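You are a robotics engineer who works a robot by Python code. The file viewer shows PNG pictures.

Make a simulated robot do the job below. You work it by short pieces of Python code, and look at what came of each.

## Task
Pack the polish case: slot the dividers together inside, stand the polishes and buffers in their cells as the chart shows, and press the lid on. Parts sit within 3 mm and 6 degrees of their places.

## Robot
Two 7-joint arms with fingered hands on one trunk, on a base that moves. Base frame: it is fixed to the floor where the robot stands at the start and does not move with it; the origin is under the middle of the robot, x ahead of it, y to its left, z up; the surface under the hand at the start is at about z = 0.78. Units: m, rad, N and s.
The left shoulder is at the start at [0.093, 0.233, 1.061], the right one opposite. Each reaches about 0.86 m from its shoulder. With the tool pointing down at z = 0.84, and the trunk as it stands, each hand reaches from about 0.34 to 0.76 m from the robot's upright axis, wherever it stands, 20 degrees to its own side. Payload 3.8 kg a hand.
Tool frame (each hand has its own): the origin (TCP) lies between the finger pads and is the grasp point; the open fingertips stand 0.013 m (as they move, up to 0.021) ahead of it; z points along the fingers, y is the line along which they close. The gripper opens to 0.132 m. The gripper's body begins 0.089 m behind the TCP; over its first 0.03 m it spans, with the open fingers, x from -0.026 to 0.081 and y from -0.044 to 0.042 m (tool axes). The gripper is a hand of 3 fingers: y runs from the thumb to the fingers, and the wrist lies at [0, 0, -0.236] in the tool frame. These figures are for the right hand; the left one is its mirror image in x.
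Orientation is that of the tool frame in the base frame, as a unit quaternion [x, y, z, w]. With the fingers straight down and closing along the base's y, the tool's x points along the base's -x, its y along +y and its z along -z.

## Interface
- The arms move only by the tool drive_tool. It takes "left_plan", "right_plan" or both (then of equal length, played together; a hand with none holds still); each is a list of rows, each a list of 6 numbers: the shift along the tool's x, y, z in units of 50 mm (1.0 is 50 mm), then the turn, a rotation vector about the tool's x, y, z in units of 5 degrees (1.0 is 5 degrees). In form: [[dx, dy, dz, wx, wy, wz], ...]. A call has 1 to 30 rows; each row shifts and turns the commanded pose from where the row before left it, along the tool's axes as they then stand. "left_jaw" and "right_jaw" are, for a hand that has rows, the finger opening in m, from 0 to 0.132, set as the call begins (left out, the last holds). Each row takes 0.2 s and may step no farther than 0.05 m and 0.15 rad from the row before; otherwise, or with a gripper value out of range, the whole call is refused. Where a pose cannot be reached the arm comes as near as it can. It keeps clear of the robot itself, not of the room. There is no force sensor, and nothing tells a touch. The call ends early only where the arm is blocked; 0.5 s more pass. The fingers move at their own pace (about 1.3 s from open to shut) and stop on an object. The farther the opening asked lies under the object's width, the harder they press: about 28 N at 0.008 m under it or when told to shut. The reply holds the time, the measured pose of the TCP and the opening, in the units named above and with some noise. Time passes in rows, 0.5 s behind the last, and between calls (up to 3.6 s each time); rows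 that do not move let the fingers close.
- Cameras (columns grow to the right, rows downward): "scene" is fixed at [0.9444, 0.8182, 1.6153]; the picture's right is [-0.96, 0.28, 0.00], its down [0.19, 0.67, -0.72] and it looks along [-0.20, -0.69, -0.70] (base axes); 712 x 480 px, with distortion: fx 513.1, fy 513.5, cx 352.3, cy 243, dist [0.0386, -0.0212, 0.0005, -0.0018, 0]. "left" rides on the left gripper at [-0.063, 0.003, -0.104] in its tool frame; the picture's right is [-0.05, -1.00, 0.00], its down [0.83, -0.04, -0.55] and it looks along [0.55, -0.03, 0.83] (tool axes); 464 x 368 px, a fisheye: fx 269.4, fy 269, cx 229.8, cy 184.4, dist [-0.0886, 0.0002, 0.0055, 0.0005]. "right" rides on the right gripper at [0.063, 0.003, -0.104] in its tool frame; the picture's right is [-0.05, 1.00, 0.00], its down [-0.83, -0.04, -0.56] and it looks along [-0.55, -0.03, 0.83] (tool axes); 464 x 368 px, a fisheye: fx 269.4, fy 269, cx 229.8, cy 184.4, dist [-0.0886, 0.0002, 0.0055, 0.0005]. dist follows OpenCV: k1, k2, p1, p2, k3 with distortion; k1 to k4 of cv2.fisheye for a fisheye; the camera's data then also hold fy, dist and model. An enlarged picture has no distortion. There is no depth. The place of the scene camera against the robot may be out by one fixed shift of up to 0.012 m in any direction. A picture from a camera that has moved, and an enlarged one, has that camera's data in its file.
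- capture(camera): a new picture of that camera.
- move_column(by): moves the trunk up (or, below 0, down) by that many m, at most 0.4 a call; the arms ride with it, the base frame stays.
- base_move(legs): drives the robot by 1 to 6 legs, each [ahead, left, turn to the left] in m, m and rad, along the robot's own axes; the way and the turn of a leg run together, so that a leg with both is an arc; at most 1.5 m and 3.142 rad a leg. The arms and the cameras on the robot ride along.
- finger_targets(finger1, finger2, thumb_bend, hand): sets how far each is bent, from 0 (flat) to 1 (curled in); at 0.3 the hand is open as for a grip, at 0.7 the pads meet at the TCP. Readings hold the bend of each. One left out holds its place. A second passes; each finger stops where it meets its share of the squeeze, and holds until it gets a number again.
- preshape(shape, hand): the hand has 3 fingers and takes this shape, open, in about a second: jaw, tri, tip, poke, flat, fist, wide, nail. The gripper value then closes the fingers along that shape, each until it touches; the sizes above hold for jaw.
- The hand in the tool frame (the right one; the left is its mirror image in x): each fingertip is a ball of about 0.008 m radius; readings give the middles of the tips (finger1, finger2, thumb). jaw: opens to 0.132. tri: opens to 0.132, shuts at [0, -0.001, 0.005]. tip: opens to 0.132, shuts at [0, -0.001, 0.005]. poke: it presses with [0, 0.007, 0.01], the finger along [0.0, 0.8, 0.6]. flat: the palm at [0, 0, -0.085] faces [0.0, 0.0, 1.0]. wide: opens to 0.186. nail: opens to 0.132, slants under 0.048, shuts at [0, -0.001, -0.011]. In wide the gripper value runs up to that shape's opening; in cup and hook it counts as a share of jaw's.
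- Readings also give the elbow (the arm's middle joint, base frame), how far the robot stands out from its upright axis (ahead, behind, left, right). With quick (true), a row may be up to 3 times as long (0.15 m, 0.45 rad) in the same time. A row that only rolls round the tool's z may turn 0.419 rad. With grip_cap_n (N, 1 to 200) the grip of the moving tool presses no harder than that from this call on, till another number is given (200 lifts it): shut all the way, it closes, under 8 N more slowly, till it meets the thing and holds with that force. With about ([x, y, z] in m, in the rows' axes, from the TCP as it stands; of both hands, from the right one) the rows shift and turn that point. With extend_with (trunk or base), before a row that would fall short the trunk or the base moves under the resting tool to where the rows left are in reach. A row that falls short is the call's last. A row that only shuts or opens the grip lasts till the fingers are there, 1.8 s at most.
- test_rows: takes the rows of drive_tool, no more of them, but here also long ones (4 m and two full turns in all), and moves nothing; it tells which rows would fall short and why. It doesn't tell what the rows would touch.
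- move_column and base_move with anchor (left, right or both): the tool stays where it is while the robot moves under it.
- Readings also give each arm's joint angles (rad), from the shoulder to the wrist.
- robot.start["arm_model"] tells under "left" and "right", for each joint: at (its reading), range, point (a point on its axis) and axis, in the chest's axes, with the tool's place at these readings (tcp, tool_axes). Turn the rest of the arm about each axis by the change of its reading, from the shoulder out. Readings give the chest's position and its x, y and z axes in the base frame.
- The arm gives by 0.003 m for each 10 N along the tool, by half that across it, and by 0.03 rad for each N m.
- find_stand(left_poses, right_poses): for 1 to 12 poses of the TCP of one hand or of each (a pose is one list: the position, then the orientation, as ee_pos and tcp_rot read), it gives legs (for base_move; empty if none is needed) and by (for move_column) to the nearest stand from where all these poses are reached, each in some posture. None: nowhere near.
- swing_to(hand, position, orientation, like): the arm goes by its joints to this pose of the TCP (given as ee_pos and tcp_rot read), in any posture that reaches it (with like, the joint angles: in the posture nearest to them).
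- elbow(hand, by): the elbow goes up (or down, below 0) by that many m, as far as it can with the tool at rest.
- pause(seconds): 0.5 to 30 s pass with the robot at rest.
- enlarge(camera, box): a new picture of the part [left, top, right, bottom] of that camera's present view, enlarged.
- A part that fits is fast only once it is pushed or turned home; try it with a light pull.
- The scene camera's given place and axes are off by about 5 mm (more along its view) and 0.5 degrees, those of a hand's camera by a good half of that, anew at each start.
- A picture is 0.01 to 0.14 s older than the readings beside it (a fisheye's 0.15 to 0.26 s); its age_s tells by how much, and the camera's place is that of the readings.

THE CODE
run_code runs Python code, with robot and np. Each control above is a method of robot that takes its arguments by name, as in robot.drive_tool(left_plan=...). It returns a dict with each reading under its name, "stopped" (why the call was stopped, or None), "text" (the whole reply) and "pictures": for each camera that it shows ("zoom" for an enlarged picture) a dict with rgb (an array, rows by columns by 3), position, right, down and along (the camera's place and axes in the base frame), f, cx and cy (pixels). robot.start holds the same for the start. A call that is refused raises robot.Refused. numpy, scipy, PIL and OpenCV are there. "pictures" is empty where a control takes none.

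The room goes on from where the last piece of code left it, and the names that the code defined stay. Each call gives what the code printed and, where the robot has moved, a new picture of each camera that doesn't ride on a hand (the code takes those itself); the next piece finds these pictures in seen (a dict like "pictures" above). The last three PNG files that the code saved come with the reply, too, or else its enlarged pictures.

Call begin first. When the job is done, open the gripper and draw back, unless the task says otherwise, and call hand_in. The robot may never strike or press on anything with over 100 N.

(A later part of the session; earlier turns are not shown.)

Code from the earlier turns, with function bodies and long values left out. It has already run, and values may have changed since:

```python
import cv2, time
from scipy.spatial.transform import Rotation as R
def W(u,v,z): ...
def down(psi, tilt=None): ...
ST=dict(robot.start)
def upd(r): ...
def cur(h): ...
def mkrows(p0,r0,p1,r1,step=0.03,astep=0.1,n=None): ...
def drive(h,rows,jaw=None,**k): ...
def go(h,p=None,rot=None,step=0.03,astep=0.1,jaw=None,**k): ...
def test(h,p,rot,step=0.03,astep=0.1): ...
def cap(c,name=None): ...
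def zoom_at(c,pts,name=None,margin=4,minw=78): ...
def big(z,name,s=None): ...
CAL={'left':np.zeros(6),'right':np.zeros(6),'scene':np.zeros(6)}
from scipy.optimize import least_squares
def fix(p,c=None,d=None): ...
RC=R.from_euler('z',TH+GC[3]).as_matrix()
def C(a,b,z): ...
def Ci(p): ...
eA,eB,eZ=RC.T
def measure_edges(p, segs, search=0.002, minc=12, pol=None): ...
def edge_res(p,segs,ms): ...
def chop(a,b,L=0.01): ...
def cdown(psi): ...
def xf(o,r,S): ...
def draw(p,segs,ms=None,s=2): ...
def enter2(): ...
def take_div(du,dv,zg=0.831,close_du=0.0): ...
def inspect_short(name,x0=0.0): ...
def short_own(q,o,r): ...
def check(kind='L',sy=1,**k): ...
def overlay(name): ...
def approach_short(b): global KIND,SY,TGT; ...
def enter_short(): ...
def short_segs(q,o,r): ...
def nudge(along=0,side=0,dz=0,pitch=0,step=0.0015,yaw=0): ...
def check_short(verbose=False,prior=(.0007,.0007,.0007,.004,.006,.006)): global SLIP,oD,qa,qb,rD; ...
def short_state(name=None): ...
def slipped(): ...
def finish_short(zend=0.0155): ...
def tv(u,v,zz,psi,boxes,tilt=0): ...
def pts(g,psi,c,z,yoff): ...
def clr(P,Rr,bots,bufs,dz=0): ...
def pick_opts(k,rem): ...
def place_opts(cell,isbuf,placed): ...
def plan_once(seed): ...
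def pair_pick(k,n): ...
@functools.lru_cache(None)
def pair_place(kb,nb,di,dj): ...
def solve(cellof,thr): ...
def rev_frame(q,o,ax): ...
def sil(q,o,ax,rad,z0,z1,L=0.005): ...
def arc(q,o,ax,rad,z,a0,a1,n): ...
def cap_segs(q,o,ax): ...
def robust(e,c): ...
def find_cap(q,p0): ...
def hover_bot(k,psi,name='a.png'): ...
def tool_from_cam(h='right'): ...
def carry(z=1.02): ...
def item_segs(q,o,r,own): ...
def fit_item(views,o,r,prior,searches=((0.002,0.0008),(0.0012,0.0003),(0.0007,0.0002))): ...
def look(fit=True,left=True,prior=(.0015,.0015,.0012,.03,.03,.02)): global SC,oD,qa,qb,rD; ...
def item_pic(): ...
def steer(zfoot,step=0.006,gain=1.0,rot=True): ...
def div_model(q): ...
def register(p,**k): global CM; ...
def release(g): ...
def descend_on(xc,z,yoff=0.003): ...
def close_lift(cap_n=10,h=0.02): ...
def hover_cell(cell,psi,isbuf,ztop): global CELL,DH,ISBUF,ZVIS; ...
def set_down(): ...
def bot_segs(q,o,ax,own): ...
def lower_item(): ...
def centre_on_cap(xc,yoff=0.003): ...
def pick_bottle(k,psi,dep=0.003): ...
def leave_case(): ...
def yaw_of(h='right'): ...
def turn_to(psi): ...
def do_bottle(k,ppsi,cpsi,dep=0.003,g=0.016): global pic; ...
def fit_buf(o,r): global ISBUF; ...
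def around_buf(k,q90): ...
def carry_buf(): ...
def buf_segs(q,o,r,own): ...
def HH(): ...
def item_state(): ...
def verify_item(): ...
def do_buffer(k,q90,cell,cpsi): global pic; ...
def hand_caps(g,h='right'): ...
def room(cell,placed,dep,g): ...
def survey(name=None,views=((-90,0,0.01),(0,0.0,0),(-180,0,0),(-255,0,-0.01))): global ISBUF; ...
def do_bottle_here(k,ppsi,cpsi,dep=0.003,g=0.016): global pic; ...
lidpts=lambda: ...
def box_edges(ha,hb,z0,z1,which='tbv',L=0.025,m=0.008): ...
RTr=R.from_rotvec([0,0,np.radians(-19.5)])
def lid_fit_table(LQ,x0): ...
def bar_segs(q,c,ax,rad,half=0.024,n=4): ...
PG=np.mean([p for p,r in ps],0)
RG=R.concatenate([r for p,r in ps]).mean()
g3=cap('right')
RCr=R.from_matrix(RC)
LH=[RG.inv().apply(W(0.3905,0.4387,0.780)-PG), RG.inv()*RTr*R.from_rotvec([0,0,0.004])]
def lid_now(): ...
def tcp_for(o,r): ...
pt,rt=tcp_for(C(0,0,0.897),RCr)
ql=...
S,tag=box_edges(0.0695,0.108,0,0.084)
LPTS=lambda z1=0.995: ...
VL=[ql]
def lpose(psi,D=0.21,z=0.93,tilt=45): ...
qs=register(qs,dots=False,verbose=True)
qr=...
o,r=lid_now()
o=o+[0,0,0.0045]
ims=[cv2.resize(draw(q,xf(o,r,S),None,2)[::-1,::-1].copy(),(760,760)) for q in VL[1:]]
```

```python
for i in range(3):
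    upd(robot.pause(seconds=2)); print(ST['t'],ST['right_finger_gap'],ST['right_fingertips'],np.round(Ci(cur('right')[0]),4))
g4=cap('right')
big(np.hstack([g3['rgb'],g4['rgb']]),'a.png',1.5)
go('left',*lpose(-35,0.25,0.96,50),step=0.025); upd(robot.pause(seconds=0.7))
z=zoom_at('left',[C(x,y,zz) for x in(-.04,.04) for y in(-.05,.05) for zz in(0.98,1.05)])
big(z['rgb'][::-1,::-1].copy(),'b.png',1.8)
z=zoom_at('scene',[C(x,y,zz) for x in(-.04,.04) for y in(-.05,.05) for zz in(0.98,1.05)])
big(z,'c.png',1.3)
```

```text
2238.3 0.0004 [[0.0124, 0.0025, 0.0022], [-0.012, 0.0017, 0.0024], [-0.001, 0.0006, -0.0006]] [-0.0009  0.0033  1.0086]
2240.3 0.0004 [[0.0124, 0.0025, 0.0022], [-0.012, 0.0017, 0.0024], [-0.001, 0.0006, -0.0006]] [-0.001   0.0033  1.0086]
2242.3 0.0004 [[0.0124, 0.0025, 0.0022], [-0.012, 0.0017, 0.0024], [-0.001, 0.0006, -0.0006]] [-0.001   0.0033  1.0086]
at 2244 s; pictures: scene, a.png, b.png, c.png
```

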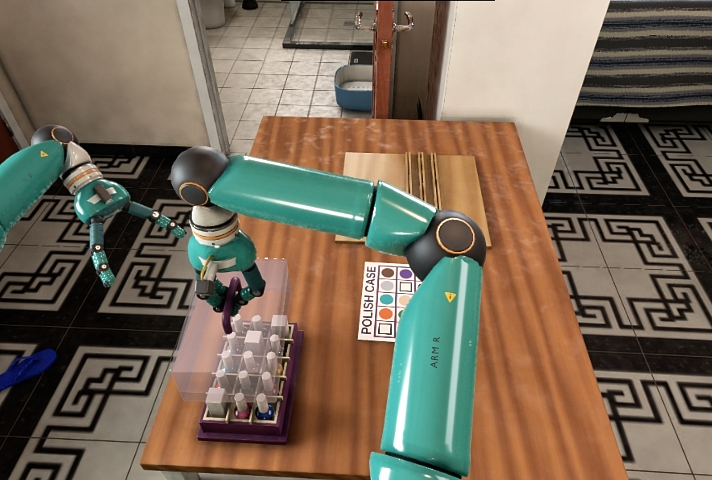

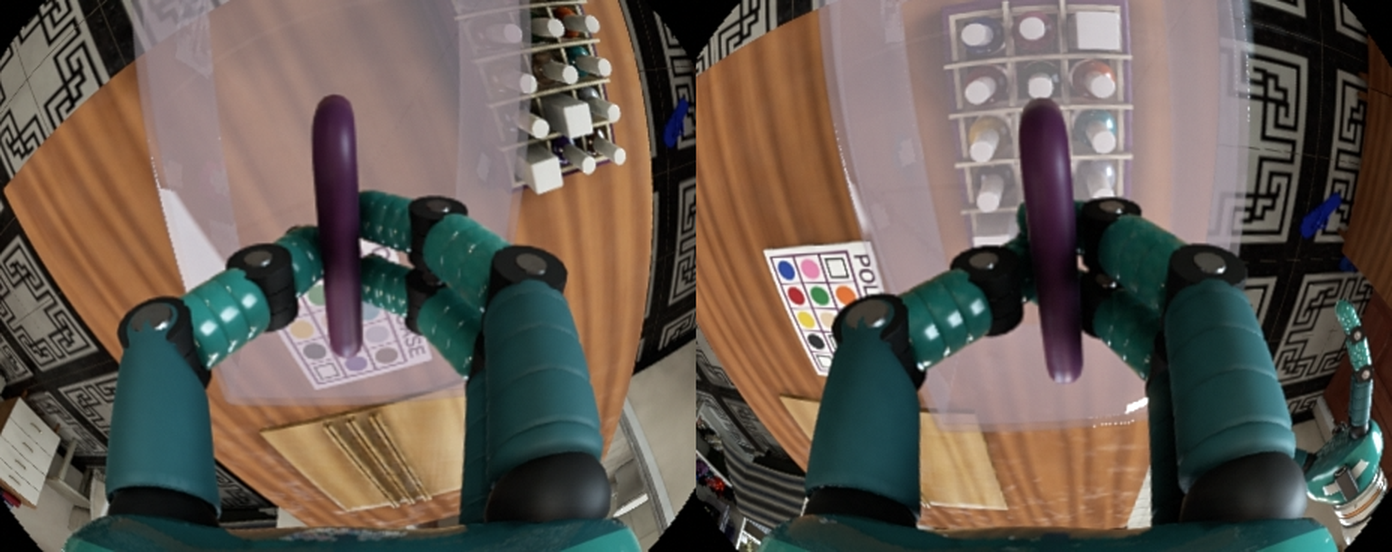

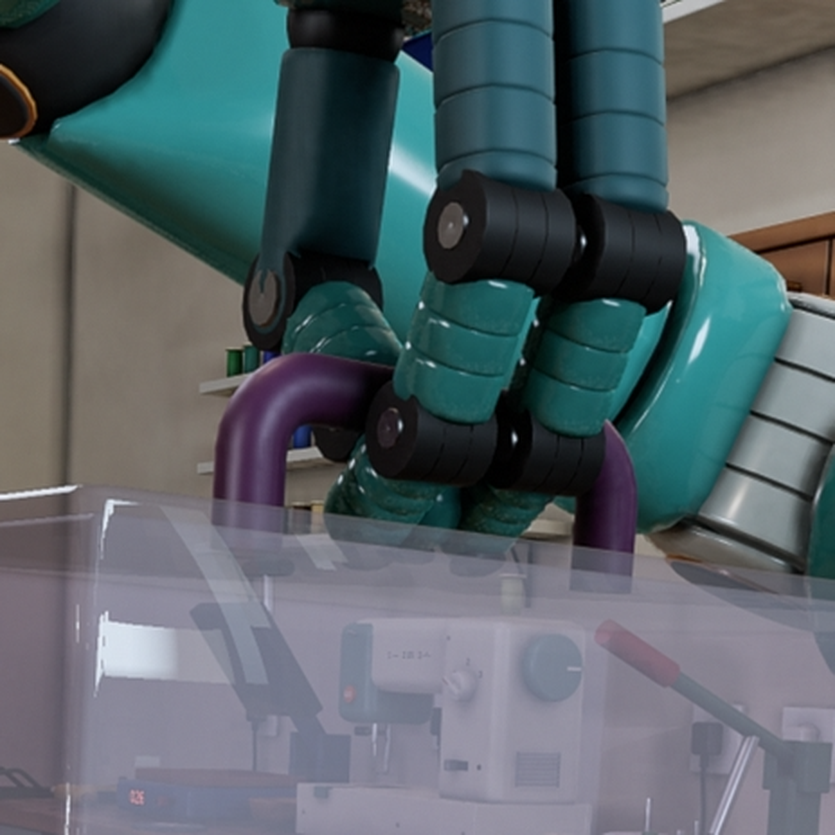

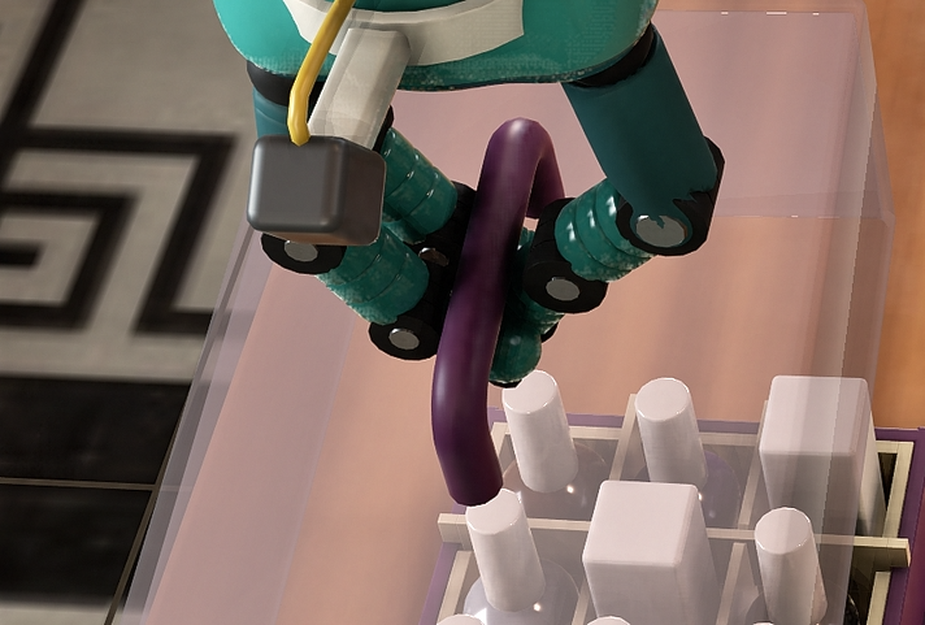

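```python
def lid_sil(q,o,r,ha,hb,H,rad=0.0015,L=0.02,m=0.008):
    c=r.inv().apply(q['position']-o)
    lo=np.array([-ha,-hb,0]); hi=np.array([ha,hb,H]); S=[];tag=[]
    for ax in range(3):
        i,j=[k for k in range(3) if k!=ax]
        for si in(-1,1):
            for sj in(-1,1):
                fi=(c[i]>hi[i]) if si>0 else (c[i]<lo[i]); fj=(c[j]>hi[j]) if sj>0 else (c[j]<lo[j])
                if fi==fj: continue
                p=np.zeros(3); p[i]=(hi[i] if si>0 else lo[i])-si*rad; p[j]=(hi[j] if sj>0 else lo[j])-sj*rad
                v=c-p; v[ax]=0; v/=np.linalg.norm(v); n=np.zeros(3); n[i],n[j]=-v[j],v[i]
                if n[i]*si+n[j]*sj<0: n=-n
                a=p+rad*n; b=a.copy(); a[ax]=lo[ax]+m; b[ax]=hi[ax]-m
                N={0:6,1:10,2:4}[ax]
                for k in range(N): S.append((a+(b-a)*k/N,a+(b-a)*(k+1)/N)); tag.append((ax,si,sj))
    return np.array(S),tag
LD=np.array([0.0695,0.1075,0.085,0.0015])
def fit_lid(views,o,r,prior=(.005,.005,.005,.03,.03,.03),pd=(1e-5,)*4,searches=((0.004,0.001),(0.002,0.0005),(0.001,0.0003)),dims=None):
    d0=LD if dims is None else np.array(dims); x=np.zeros(10); pr=np.r_[prior,pd]
    P=lambda x:(o+r.apply(x[:3]),r*R.from_rotvec(x[3:6]))
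    for search,c0 in searches:
        o1,r1=P(x)
        mod=lambda x,q:xf(*P(x),lid_sil(q,o1,r1,*(d0+x[6:]))[0])
        MS=[measure_edges(q,mod(x,q),search,3) for q in views]
        N0=[len(mod(x,q)) for q in views]
        def f(x):
            e=np.concatenate([edge_res(q,mod(x,q),m) for q,m in zip(views,MS)])
            return np.r_[robust(e,c0)*c0/0.0003,x/pr]
        x=least_squares(f,x,x_scale=0.001).x
    sc=[(int((np.abs(edge_res(q,mod(x,q),m))<0.0005).sum()),n) for q,m,n in zip(views,MS,N0)]
    return (*P(x),d0+x[6:],sc)
def rep(o,r): print('  lid bottom centre',np.round((Ci(o)-[0,0,0.796])*1000,1),'rot(A,B,Z) deg',np.round(np.degrees((RCr.inv()*r).as_rotvec()),2))
o,r=lid_now(); o=o+[0,0,0.0175]+0.002*eA
o1,r1,d1,sc=fit_lid(VL[1:],o,r,searches=((0.006,0.002),(0.004,0.001),(0.002,0.0005),(0.001,0.0003)),pd=(.002,.002,.003,.001)); rep(o1,r1); print(d1,sc)
ims=[cv2.resize(draw(q,xf(o1,r1,lid_sil(q,o1,r1,*d1)[0]),None,2)[::-1,::-1].copy(),(760,760)) for q in VL[1:]]
big(np.hstack([ims[0],ims[2]]),'a.png')
S1,_=box_edges(d1[0],d1[1],0,d1[2],'b'); S2,_=box_edges(d1[0]-0.003,d1[1]-0.003,0,d1[2],'b')
big(np.hstack([ims[1],cv2.resize(draw(qr,xf(o1,r1,np.r_[S1,S2]),None,2),(760,760))]),'b.png')
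```

```text
lid bottom centre [  3.2   0.6 115.3] rot(A,B,Z) deg [-1.37  0.43  2.43]
[0.0675 0.1074 0.086  0.0017] [(34, 40), (39, 40), (27, 40)]
at 2244 s; pictures: a.png, b.png
```

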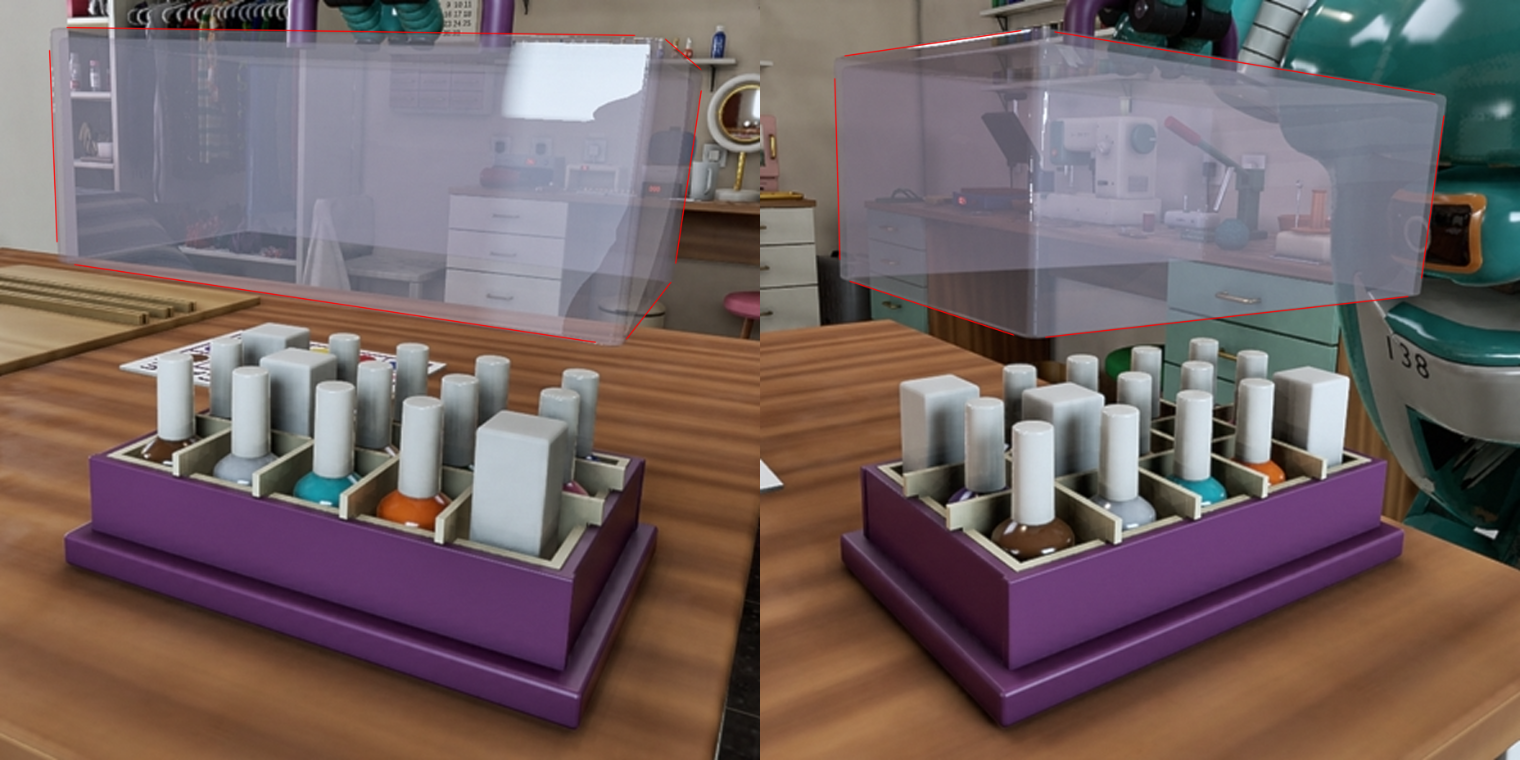

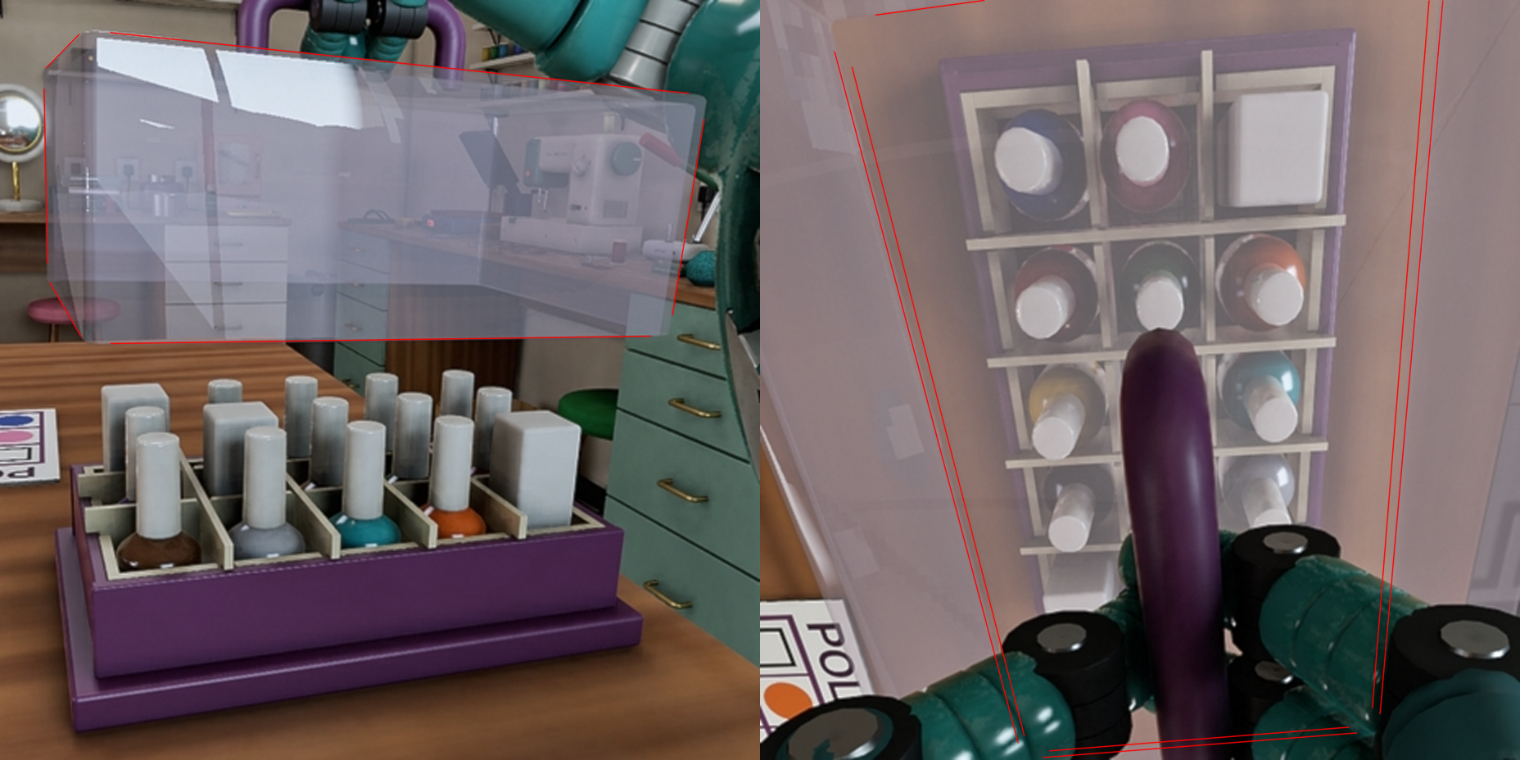

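```python
def inner_edges(ha,hb):
    S=[]
    for s in(-1,1): S+=chop([s*ha,-0.03,0],[s*ha,hb-0.01,0],0.016)
    S+=chop([-ha+0.008,hb,0],[ha-0.008,hb,0],0.02)
    return np.array(S)
LD=np.array([0.0695,0.1075,0.086,0.0017,0.003])
def fit_lid(views,qr,o,r,prior=(.005,.005,.005,.03,.03,.03),pd=(1e-5,)*5,searches=((0.004,0.001),(0.002,0.0005),(0.001,0.0003))):
    d0=LD; x=np.zeros(11); pr=np.r_[prior,pd]
    P=lambda x:(o+r.apply(x[:3]),r*R.from_rotvec(x[3:6]))
    allv=list(views)+list(qr)
    for search,c0 in searches:
        o1,r1=P(x)
        def mod(x,k):
            d=d0+x[6:]
            return xf(*P(x),lid_sil(allv[k],o1,r1,*d[:4])[0] if k<len(views) else inner_edges(d[0]-d[4],d[1]-d[4]))
        MS=[measure_edges(q,mod(x,k),search,1.5 if k>=len(views) else 3) for k,q in enumerate(allv)]
        def f(x):
            e=np.concatenate([edge_res(q,mod(x,k),m) for k,(q,m) in enumerate(zip(allv,MS))])
            return np.r_[robust(e,c0)*c0/0.0003,x/pr]
        x=least_squares(f,x,x_scale=0.001).x
    sc=[(int((np.abs(edge_res(q,mod(x,k),m))<0.0005).sum()),len(mod(x,k))) for k,(q,m) in enumerate(zip(allv,MS))]
    return (*P(x),d0+x[6:],sc)
def lviews(angs=(-38,0,25),z1=1.0):
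    V=[]
    for a in angs:
        go('left',*lpose(a,0.25,0.93,42),step=0.025); upd(robot.pause(seconds=0.6))
        V.append(register(fix(zoom_at('left',LPTS(z1))),dots=False))
    return V
def rview():
    return register(fix(robot.enlarge(camera='right',box=[100,0,350,210])['pictures']['zoom'],'right'),dots=False)
def show(V,q,o,r,d=None):
    d=LD if d is None else d
    ims=[cv2.resize(draw(v,xf(o,r,lid_sil(v,o,r,*d[:4])[0]),None,2)[::-1,::-1].copy(),(760,760)) for v in V]
    if len(ims)>1: big(np.hstack([ims[0],ims[-1]]),'a.png')
    im=draw(q,xf(o,r,inner_edges(d[0]-d[4],d[1]-d[4])),None,2); im=cv2.resize(im,(int(760*im.shape[1]/im.shape[0]),760))
    big(np.hstack([ims[len(ims)//2],im]),'b.png')
VL=lviews(); qr=rview()
o2,r2,d2,sc=fit_lid(VL,[qr],o1,r1,pd=(.002,.002,.003,.001,.001)); rep(o2,r2); print(d2,sc)
show(VL,qr,o2,r2,d2)
```

```text
lid bottom centre [  4.7   1.2 115. ] rot(A,B,Z) deg [-1.21 -0.99  2.02]
[0.0688 0.1071 0.086  0.0029 0.0016] [(28, 40), (25, 28), (29, 40), (21, 22)]
at 2252 s; pictures: scene, a.png, b.png
```

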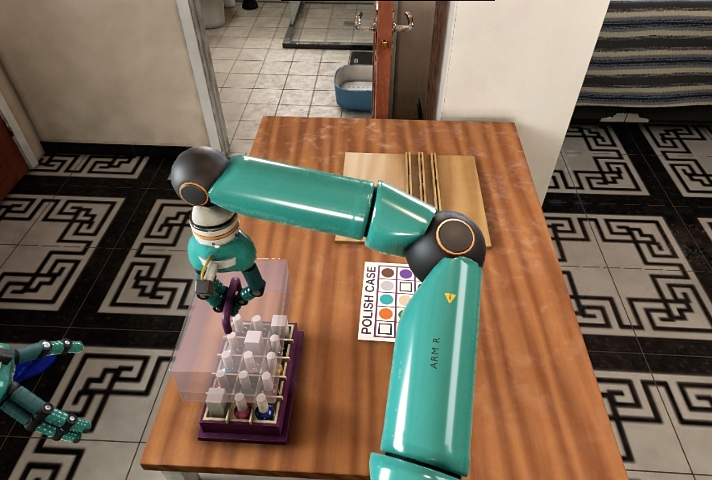

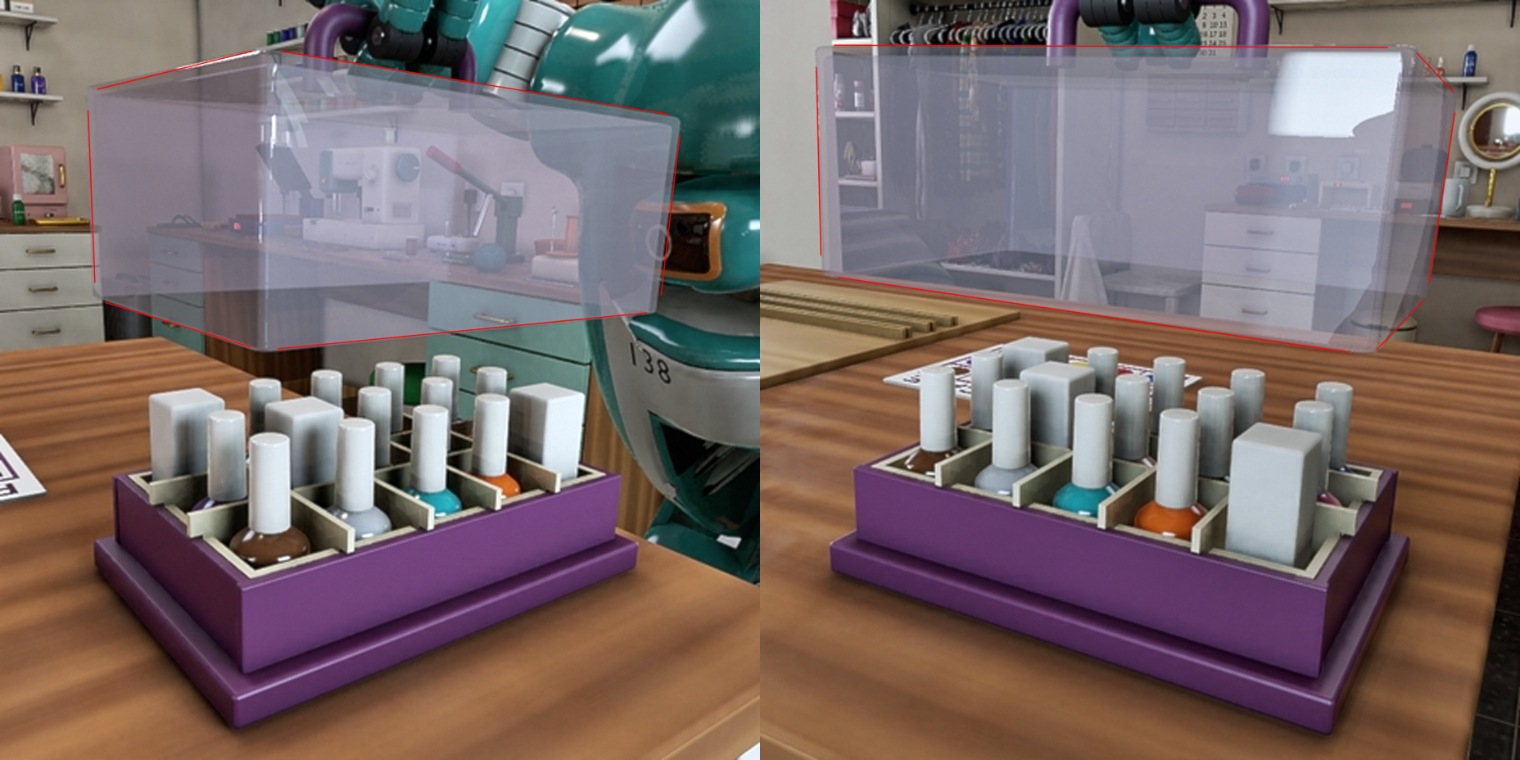

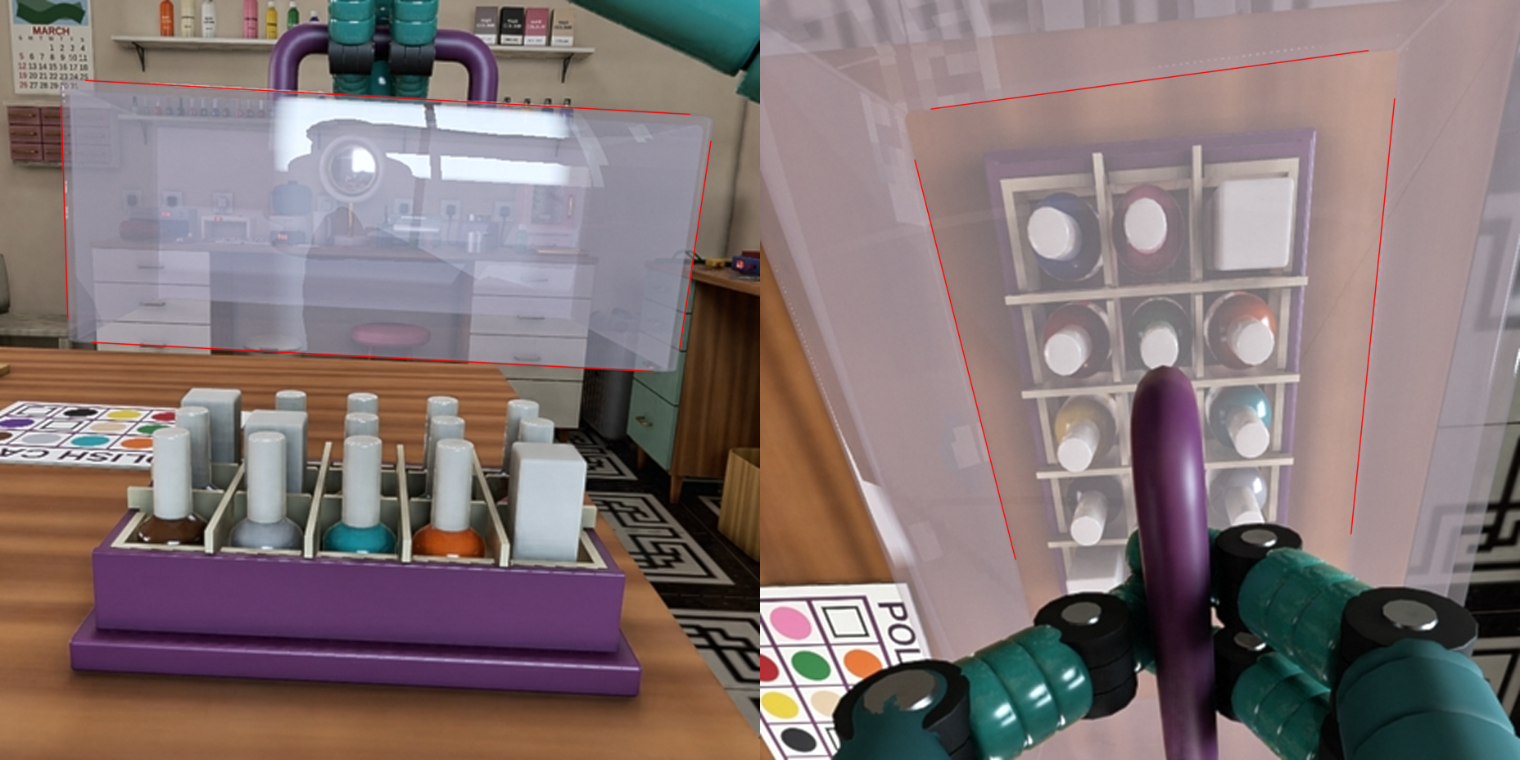

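```python
LD=np.array([0.0690,0.1072,0.086,0.0025,0.0018])
for i in range(5):
    upd(robot.pause(seconds=0.5+0.13*i))
    q=rview(); ql=register(fix(zoom_at('left',LPTS(1.0))),dots=False)
    o3,r3,_,sc=fit_lid([ql],[q],o2,r2,searches=((0.002,0.0005),(0.001,0.0003))); rep(o3,r3); print(ST['t'],sc)
```

```text
lid bottom centre [  4.5   1.3 114.9] rot(A,B,Z) deg [-1.07 -1.12  2.13]
2252.6 [(34, 40), (22, 22)]
  lid bottom centre [  4.5   1.3 114.9] rot(A,B,Z) deg [-1.04 -1.24  2.05]
2253.2 [(33, 40), (21, 22)]
  lid bottom centre [  4.5   1.2 114.8] rot(A,B,Z) deg [-1.03 -1.25  2.02]
2254.0 [(34, 40), (21, 22)]
  lid bottom centre [  4.5   1.2 114.9] rot(A,B,Z) deg [-1.   -1.21  1.99]
2254.9 [(34, 40), (21, 22)]
  lid bottom centre [  4.5   1.2 115. ] rot(A,B,Z) deg [-1.01 -1.16  1.99]
2255.9 [(35, 40), (21, 22)]
at 2256 s; pictures: scene, 3522_zoom.png, 3524_zoom.png, 3526_zoom.png
```

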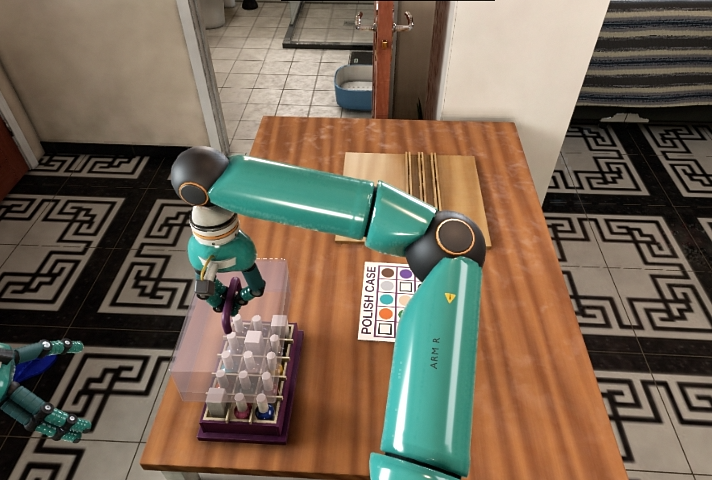

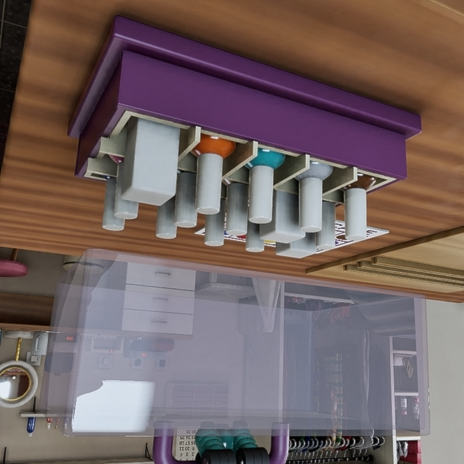

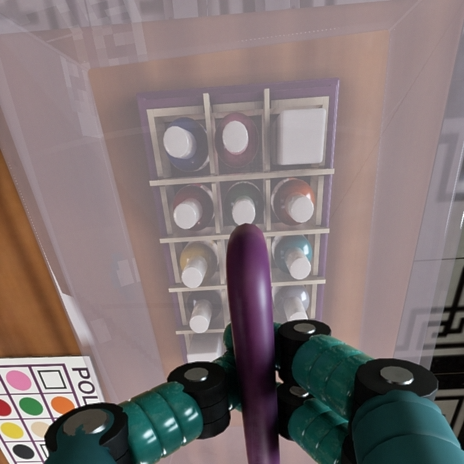

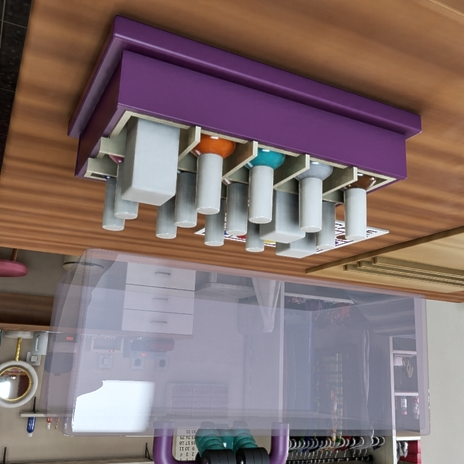

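```python
LO,LR=o3,r3
def lid_move(z,step=0.006,gain=1.0,rgain=1.0):
    global LO,LR
    p,r=cur('right'); dR=R.from_rotvec((RCr*LR.inv()).as_rotvec()*rgain)
    tgt=C(0,0,z); d=tgt-LO; d[:2]*=gain
    p1=LO+d+dR.apply(p-LO); r1=dR*r
    res=drive('right',mkrows(p,r,p1,r1,step,0.02)); upd(robot.pause(seconds=0.7))
    p2,r2=cur('right'); dR=r2*r.inv(); LO,LR=p2+dR.apply(LO-p),dR*LR
    if res.get('stopped'): print('STOP',res['stopped'])
def lid_look(n=1,**k):
    global LO,LR,ql,qr
    for i in range(n):
        qr=rview(); ql=register(fix(zoom_at('left',LPTS(LO[2]+0.09))),dots=False)
        o,r,_,sc=fit_lid([ql],[qr],LO,LR,**k)
        print('  moved vs predicted',np.round(RC.T@(o-LO)*1000,1),sc,'reg',ql['n'],qr['n'],'gap',ST['right_finger_gap'],'tcp z %.4f'%cur('right')[0][2])
        LO,LR=o,r; rep(o,r)
lid_move(0.89); lid_look(2)
lid_move(0.89); lid_look()
show([ql],qr,LO,LR)
```

```text
moved vs predicted [ 1.4  0.5 -0.9] [(30, 40), (22, 22)] reg 21 24 gap 0.0004 tcp z 0.9880
  lid bottom centre [ 1.1 -1.  93.3] rot(A,B,Z) deg [-0.15 -0.68 -0.44]
  moved vs predicted [ 0. -0.  0.] [(29, 40), (22, 22)] reg 21 24 gap 0.0004 tcp z 0.9880
  lid bottom centre [ 1.1 -1.  93.4] rot(A,B,Z) deg [-0.15 -0.67 -0.44]
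  moved vs predicted [-0.8  1.   0.7] [(33, 40), (22, 22)] reg 21 27 gap 0.0004 tcp z 0.9880
  lid bottom centre [-0.4  1.4 94. ] rot(A,B,Z) deg [0.36 0.07 0.31]
at 2259 s; pictures: scene, b.png
```

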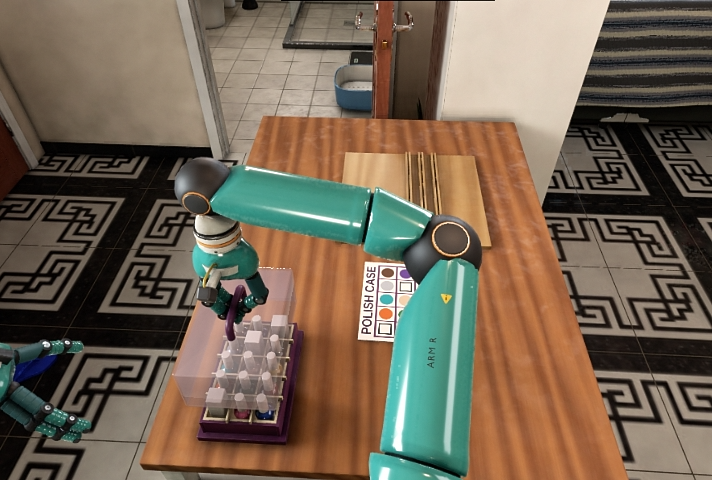

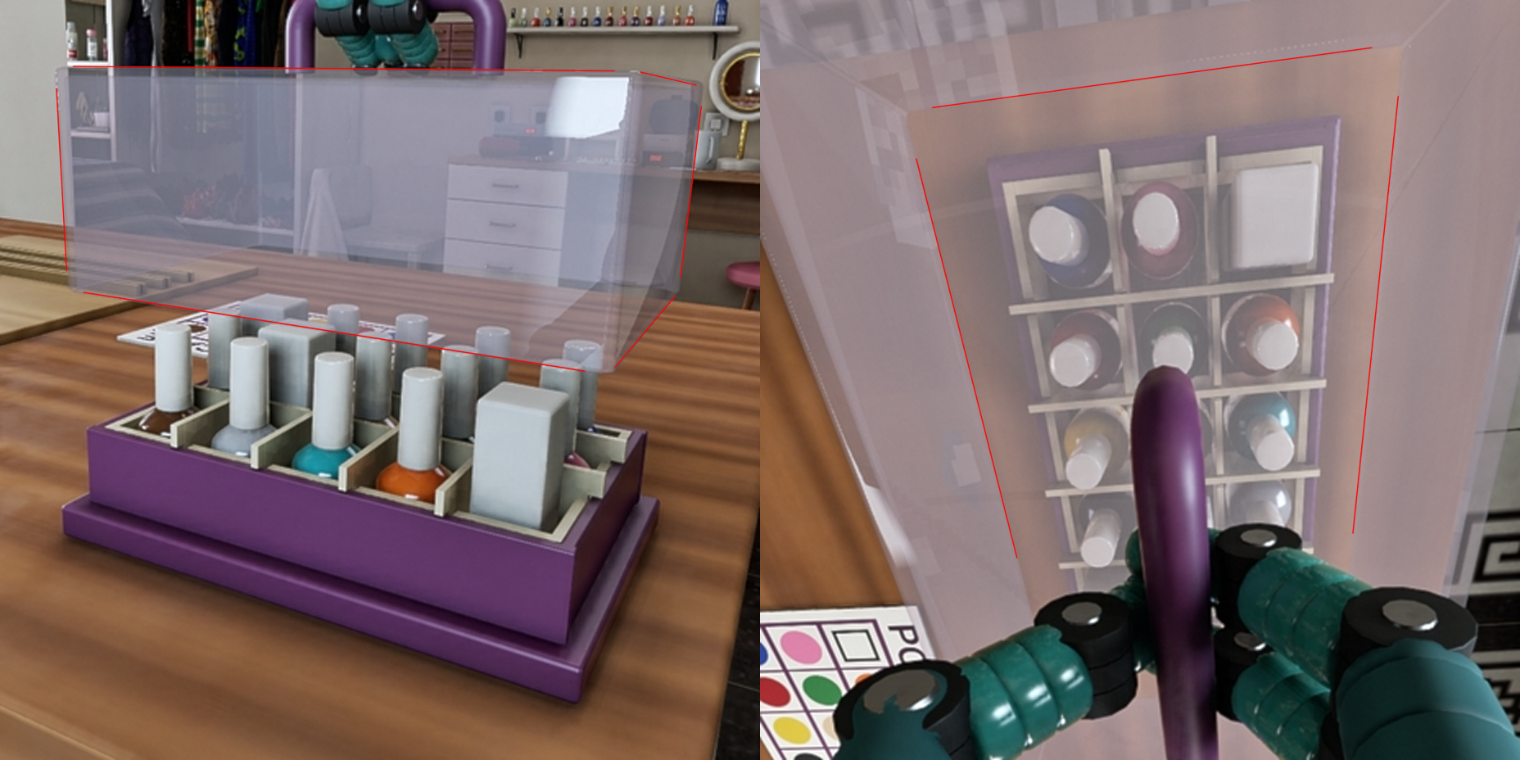

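```python
lid_move(0.862,gain=0.6,rgain=0.5); lid_look()
lid_move(0.847,step=0.004,gain=0.6,rgain=0.5); lid_look()
show([ql],qr,LO,LR)
```

```text
moved vs predicted [ 2.5 -0.3  0.2] [(30, 40), (22, 22)] reg 22 24 gap 0.0004 tcp z 0.9601
  lid bottom centre [ 1.  -0.6 66.4] rot(A,B,Z) deg [ 0.01 -0.12 -0.06]
  moved vs predicted [-1.8 -0.9 -0.7] [(22, 40), (22, 22)] reg 17 23 gap 0.0003 tcp z 0.9463
  lid bottom centre [ 0.9  0.2 51.9] rot(A,B,Z) deg [ 0.02 -0.09 -0.03]
at 2263 s; pictures: scene, b.png
```

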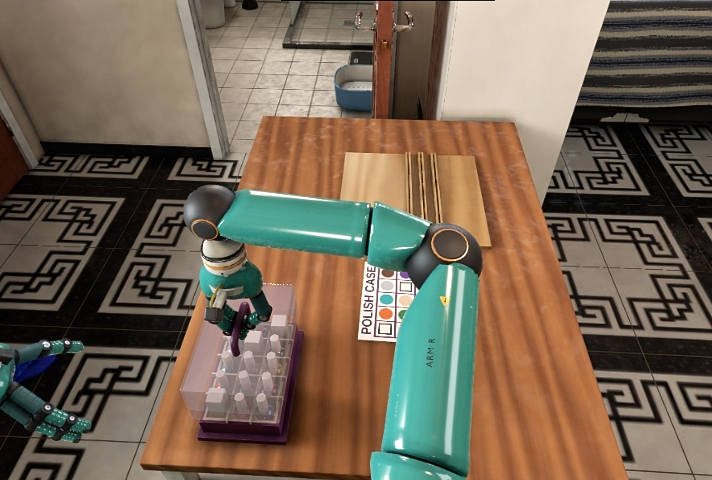

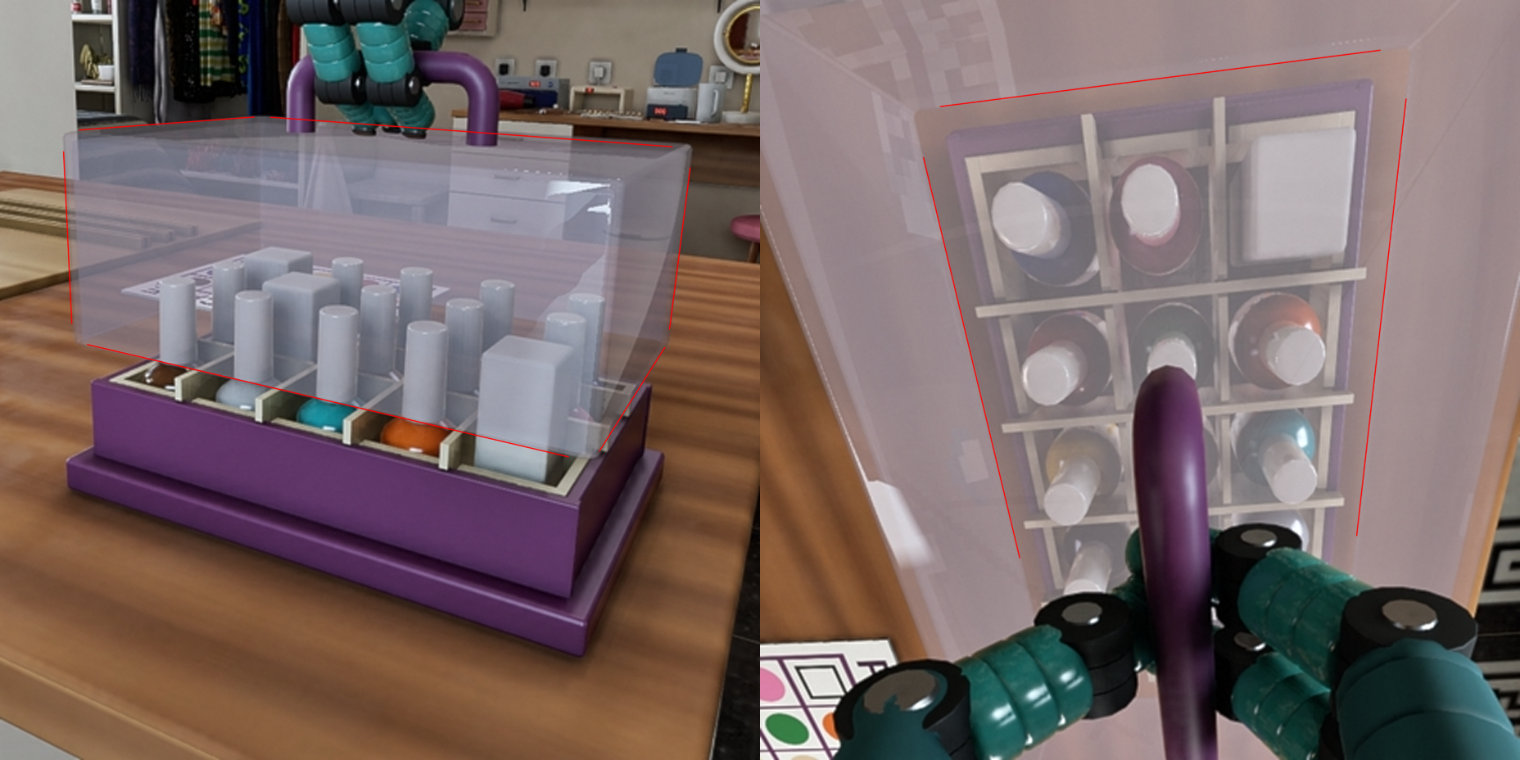

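```python
lid_move(0.836,step=0.003,gain=0.7,rgain=0.0); lid_look(searches=((0.003,0.001),(0.0015,0.0005),(0.001,0.0003)))
e=Ci(LO)
if abs(LO[2]-0.836)<0.0025 and np.abs(e[:2]).max()<0.002:
    lid_move(0.822,step=0.003,gain=0.6,rgain=0.0); lid_look(searches=((0.003,0.001),(0.0015,0.0005),(0.001,0.0003)))
show([ql],qr,LO,LR)
```

```text
moved vs predicted [ 1.3  1.1 -0.4] [(26, 40), (20, 22)] reg 18 19 gap 0.0003 tcp z 0.9345
  lid bottom centre [-0.5  0.6 39.6] rot(A,B,Z) deg [-0.03  1.52 -0.  ]
  moved vs predicted [-1.1  1.5  1. ] [(24, 40), (14, 22)] reg 18 16 gap 0.0003 tcp z 0.9198
  lid bottom centre [-0.9  0.1 26. ] rot(A,B,Z) deg [-0.3   0.38  0.13]
at 2267 s; pictures: scene, b.png
```

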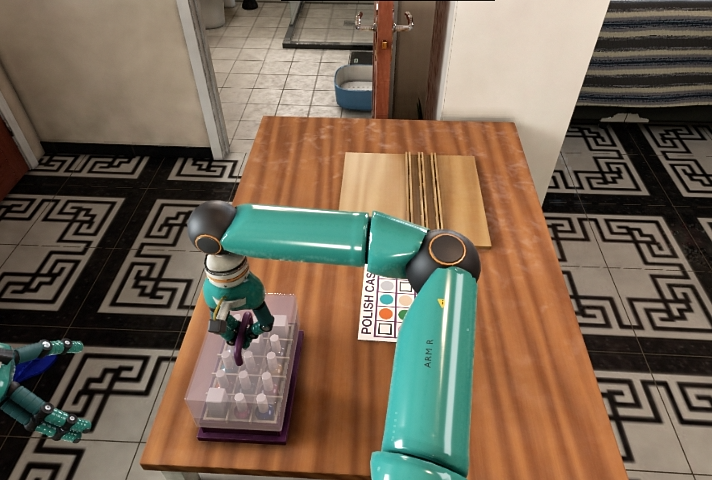

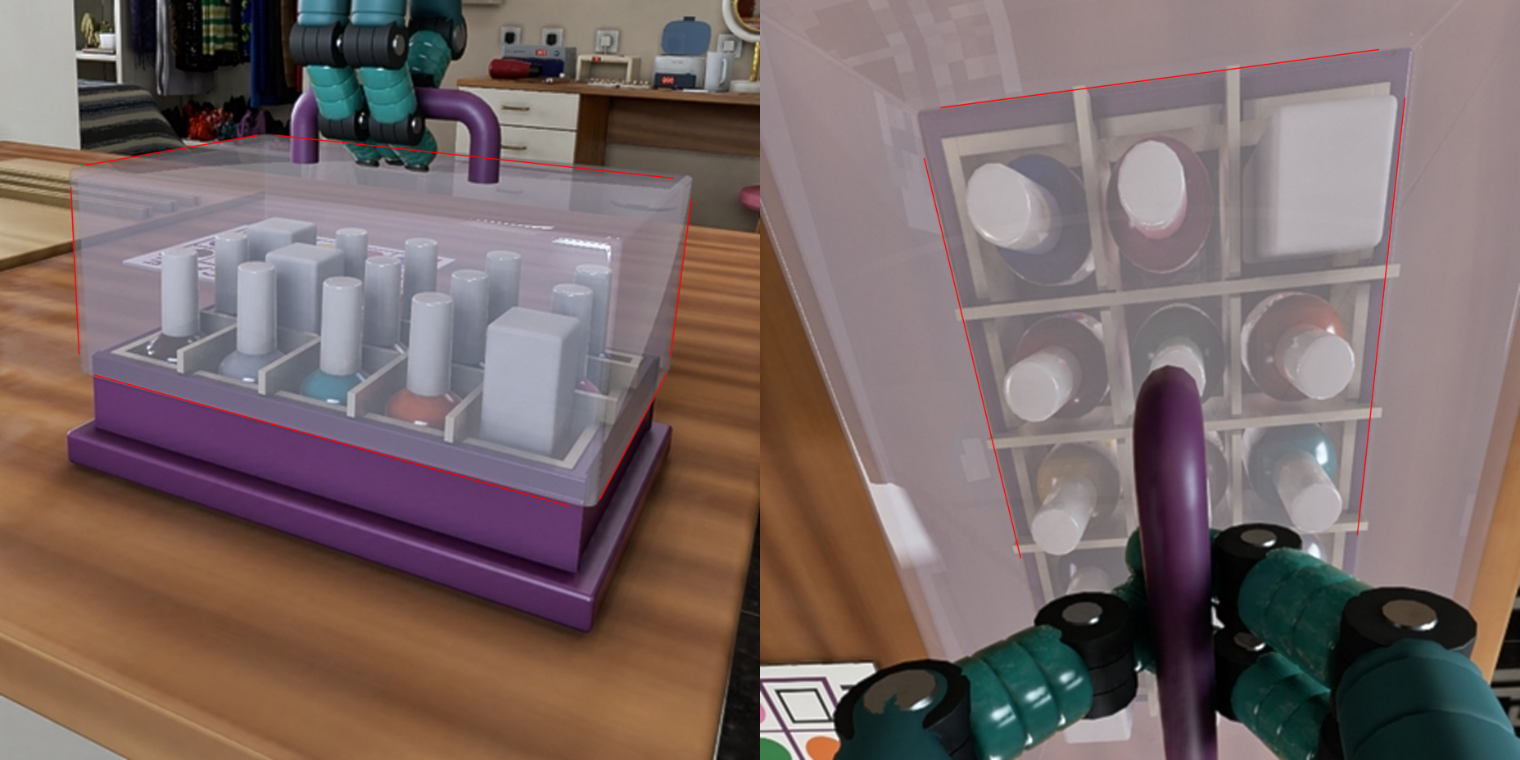

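```python
def lid_look2(prior=(.0015,.002,.003,.01,.01,.01),searches=((0.003,0.001),(0.0015,0.0005),(0.001,0.0003))):
    global LO,LR,ql
    ql=register(fix(zoom_at('left',LPTS(LO[2]+0.09))),dots=False)
    o,r,_,sc=fit_lid([ql],[],LO,LR,prior=prior,searches=searches)
    print('  moved vs predicted',np.round(RC.T@(o-LO)*1000,1),sc,'reg',ql['n'],'gap',ST['right_finger_gap'],'tcp',np.round(Ci(cur('right')[0]),4))
    LO,LR=o,r; rep(o,r)
def side(name,ov=True):
    big((draw(ql,xf(LO,LR,lid_sil(ql,LO,LR,*LD[:4])[0]) if ov else [],None,2))[::-1,::-1].copy(),name)
lid_move(0.808,step=0.003,gain=0.6,rgain=0.0); lid_look2(); side('a.png')
if abs(LO[2]-0.808)<0.0025:
    lid_move(0.800,step=0.002,gain=0.6,rgain=0.0); lid_look2(); side('b.png',False)
```

```text
moved vs predicted [ 0.9 -1.  -0.9] [(35, 40)] reg 16 gap 0.0003 tcp [-0.0043 -0.0009  0.9069]
  lid bottom centre [ 0.   0.6 12.2] rot(A,B,Z) deg [0.2  0.68 0.09]
  moved vs predicted [ 1.3 -1.   1.5] [(32, 40)] reg 17 gap 0.0003 tcp [-0.0047 -0.0003  0.8973]
  lid bottom centre [0.8 0.4 4.1] rot(A,B,Z) deg [-0.12  0.65  0.72]
at 2271 s; pictures: scene, a.png, b.png
```

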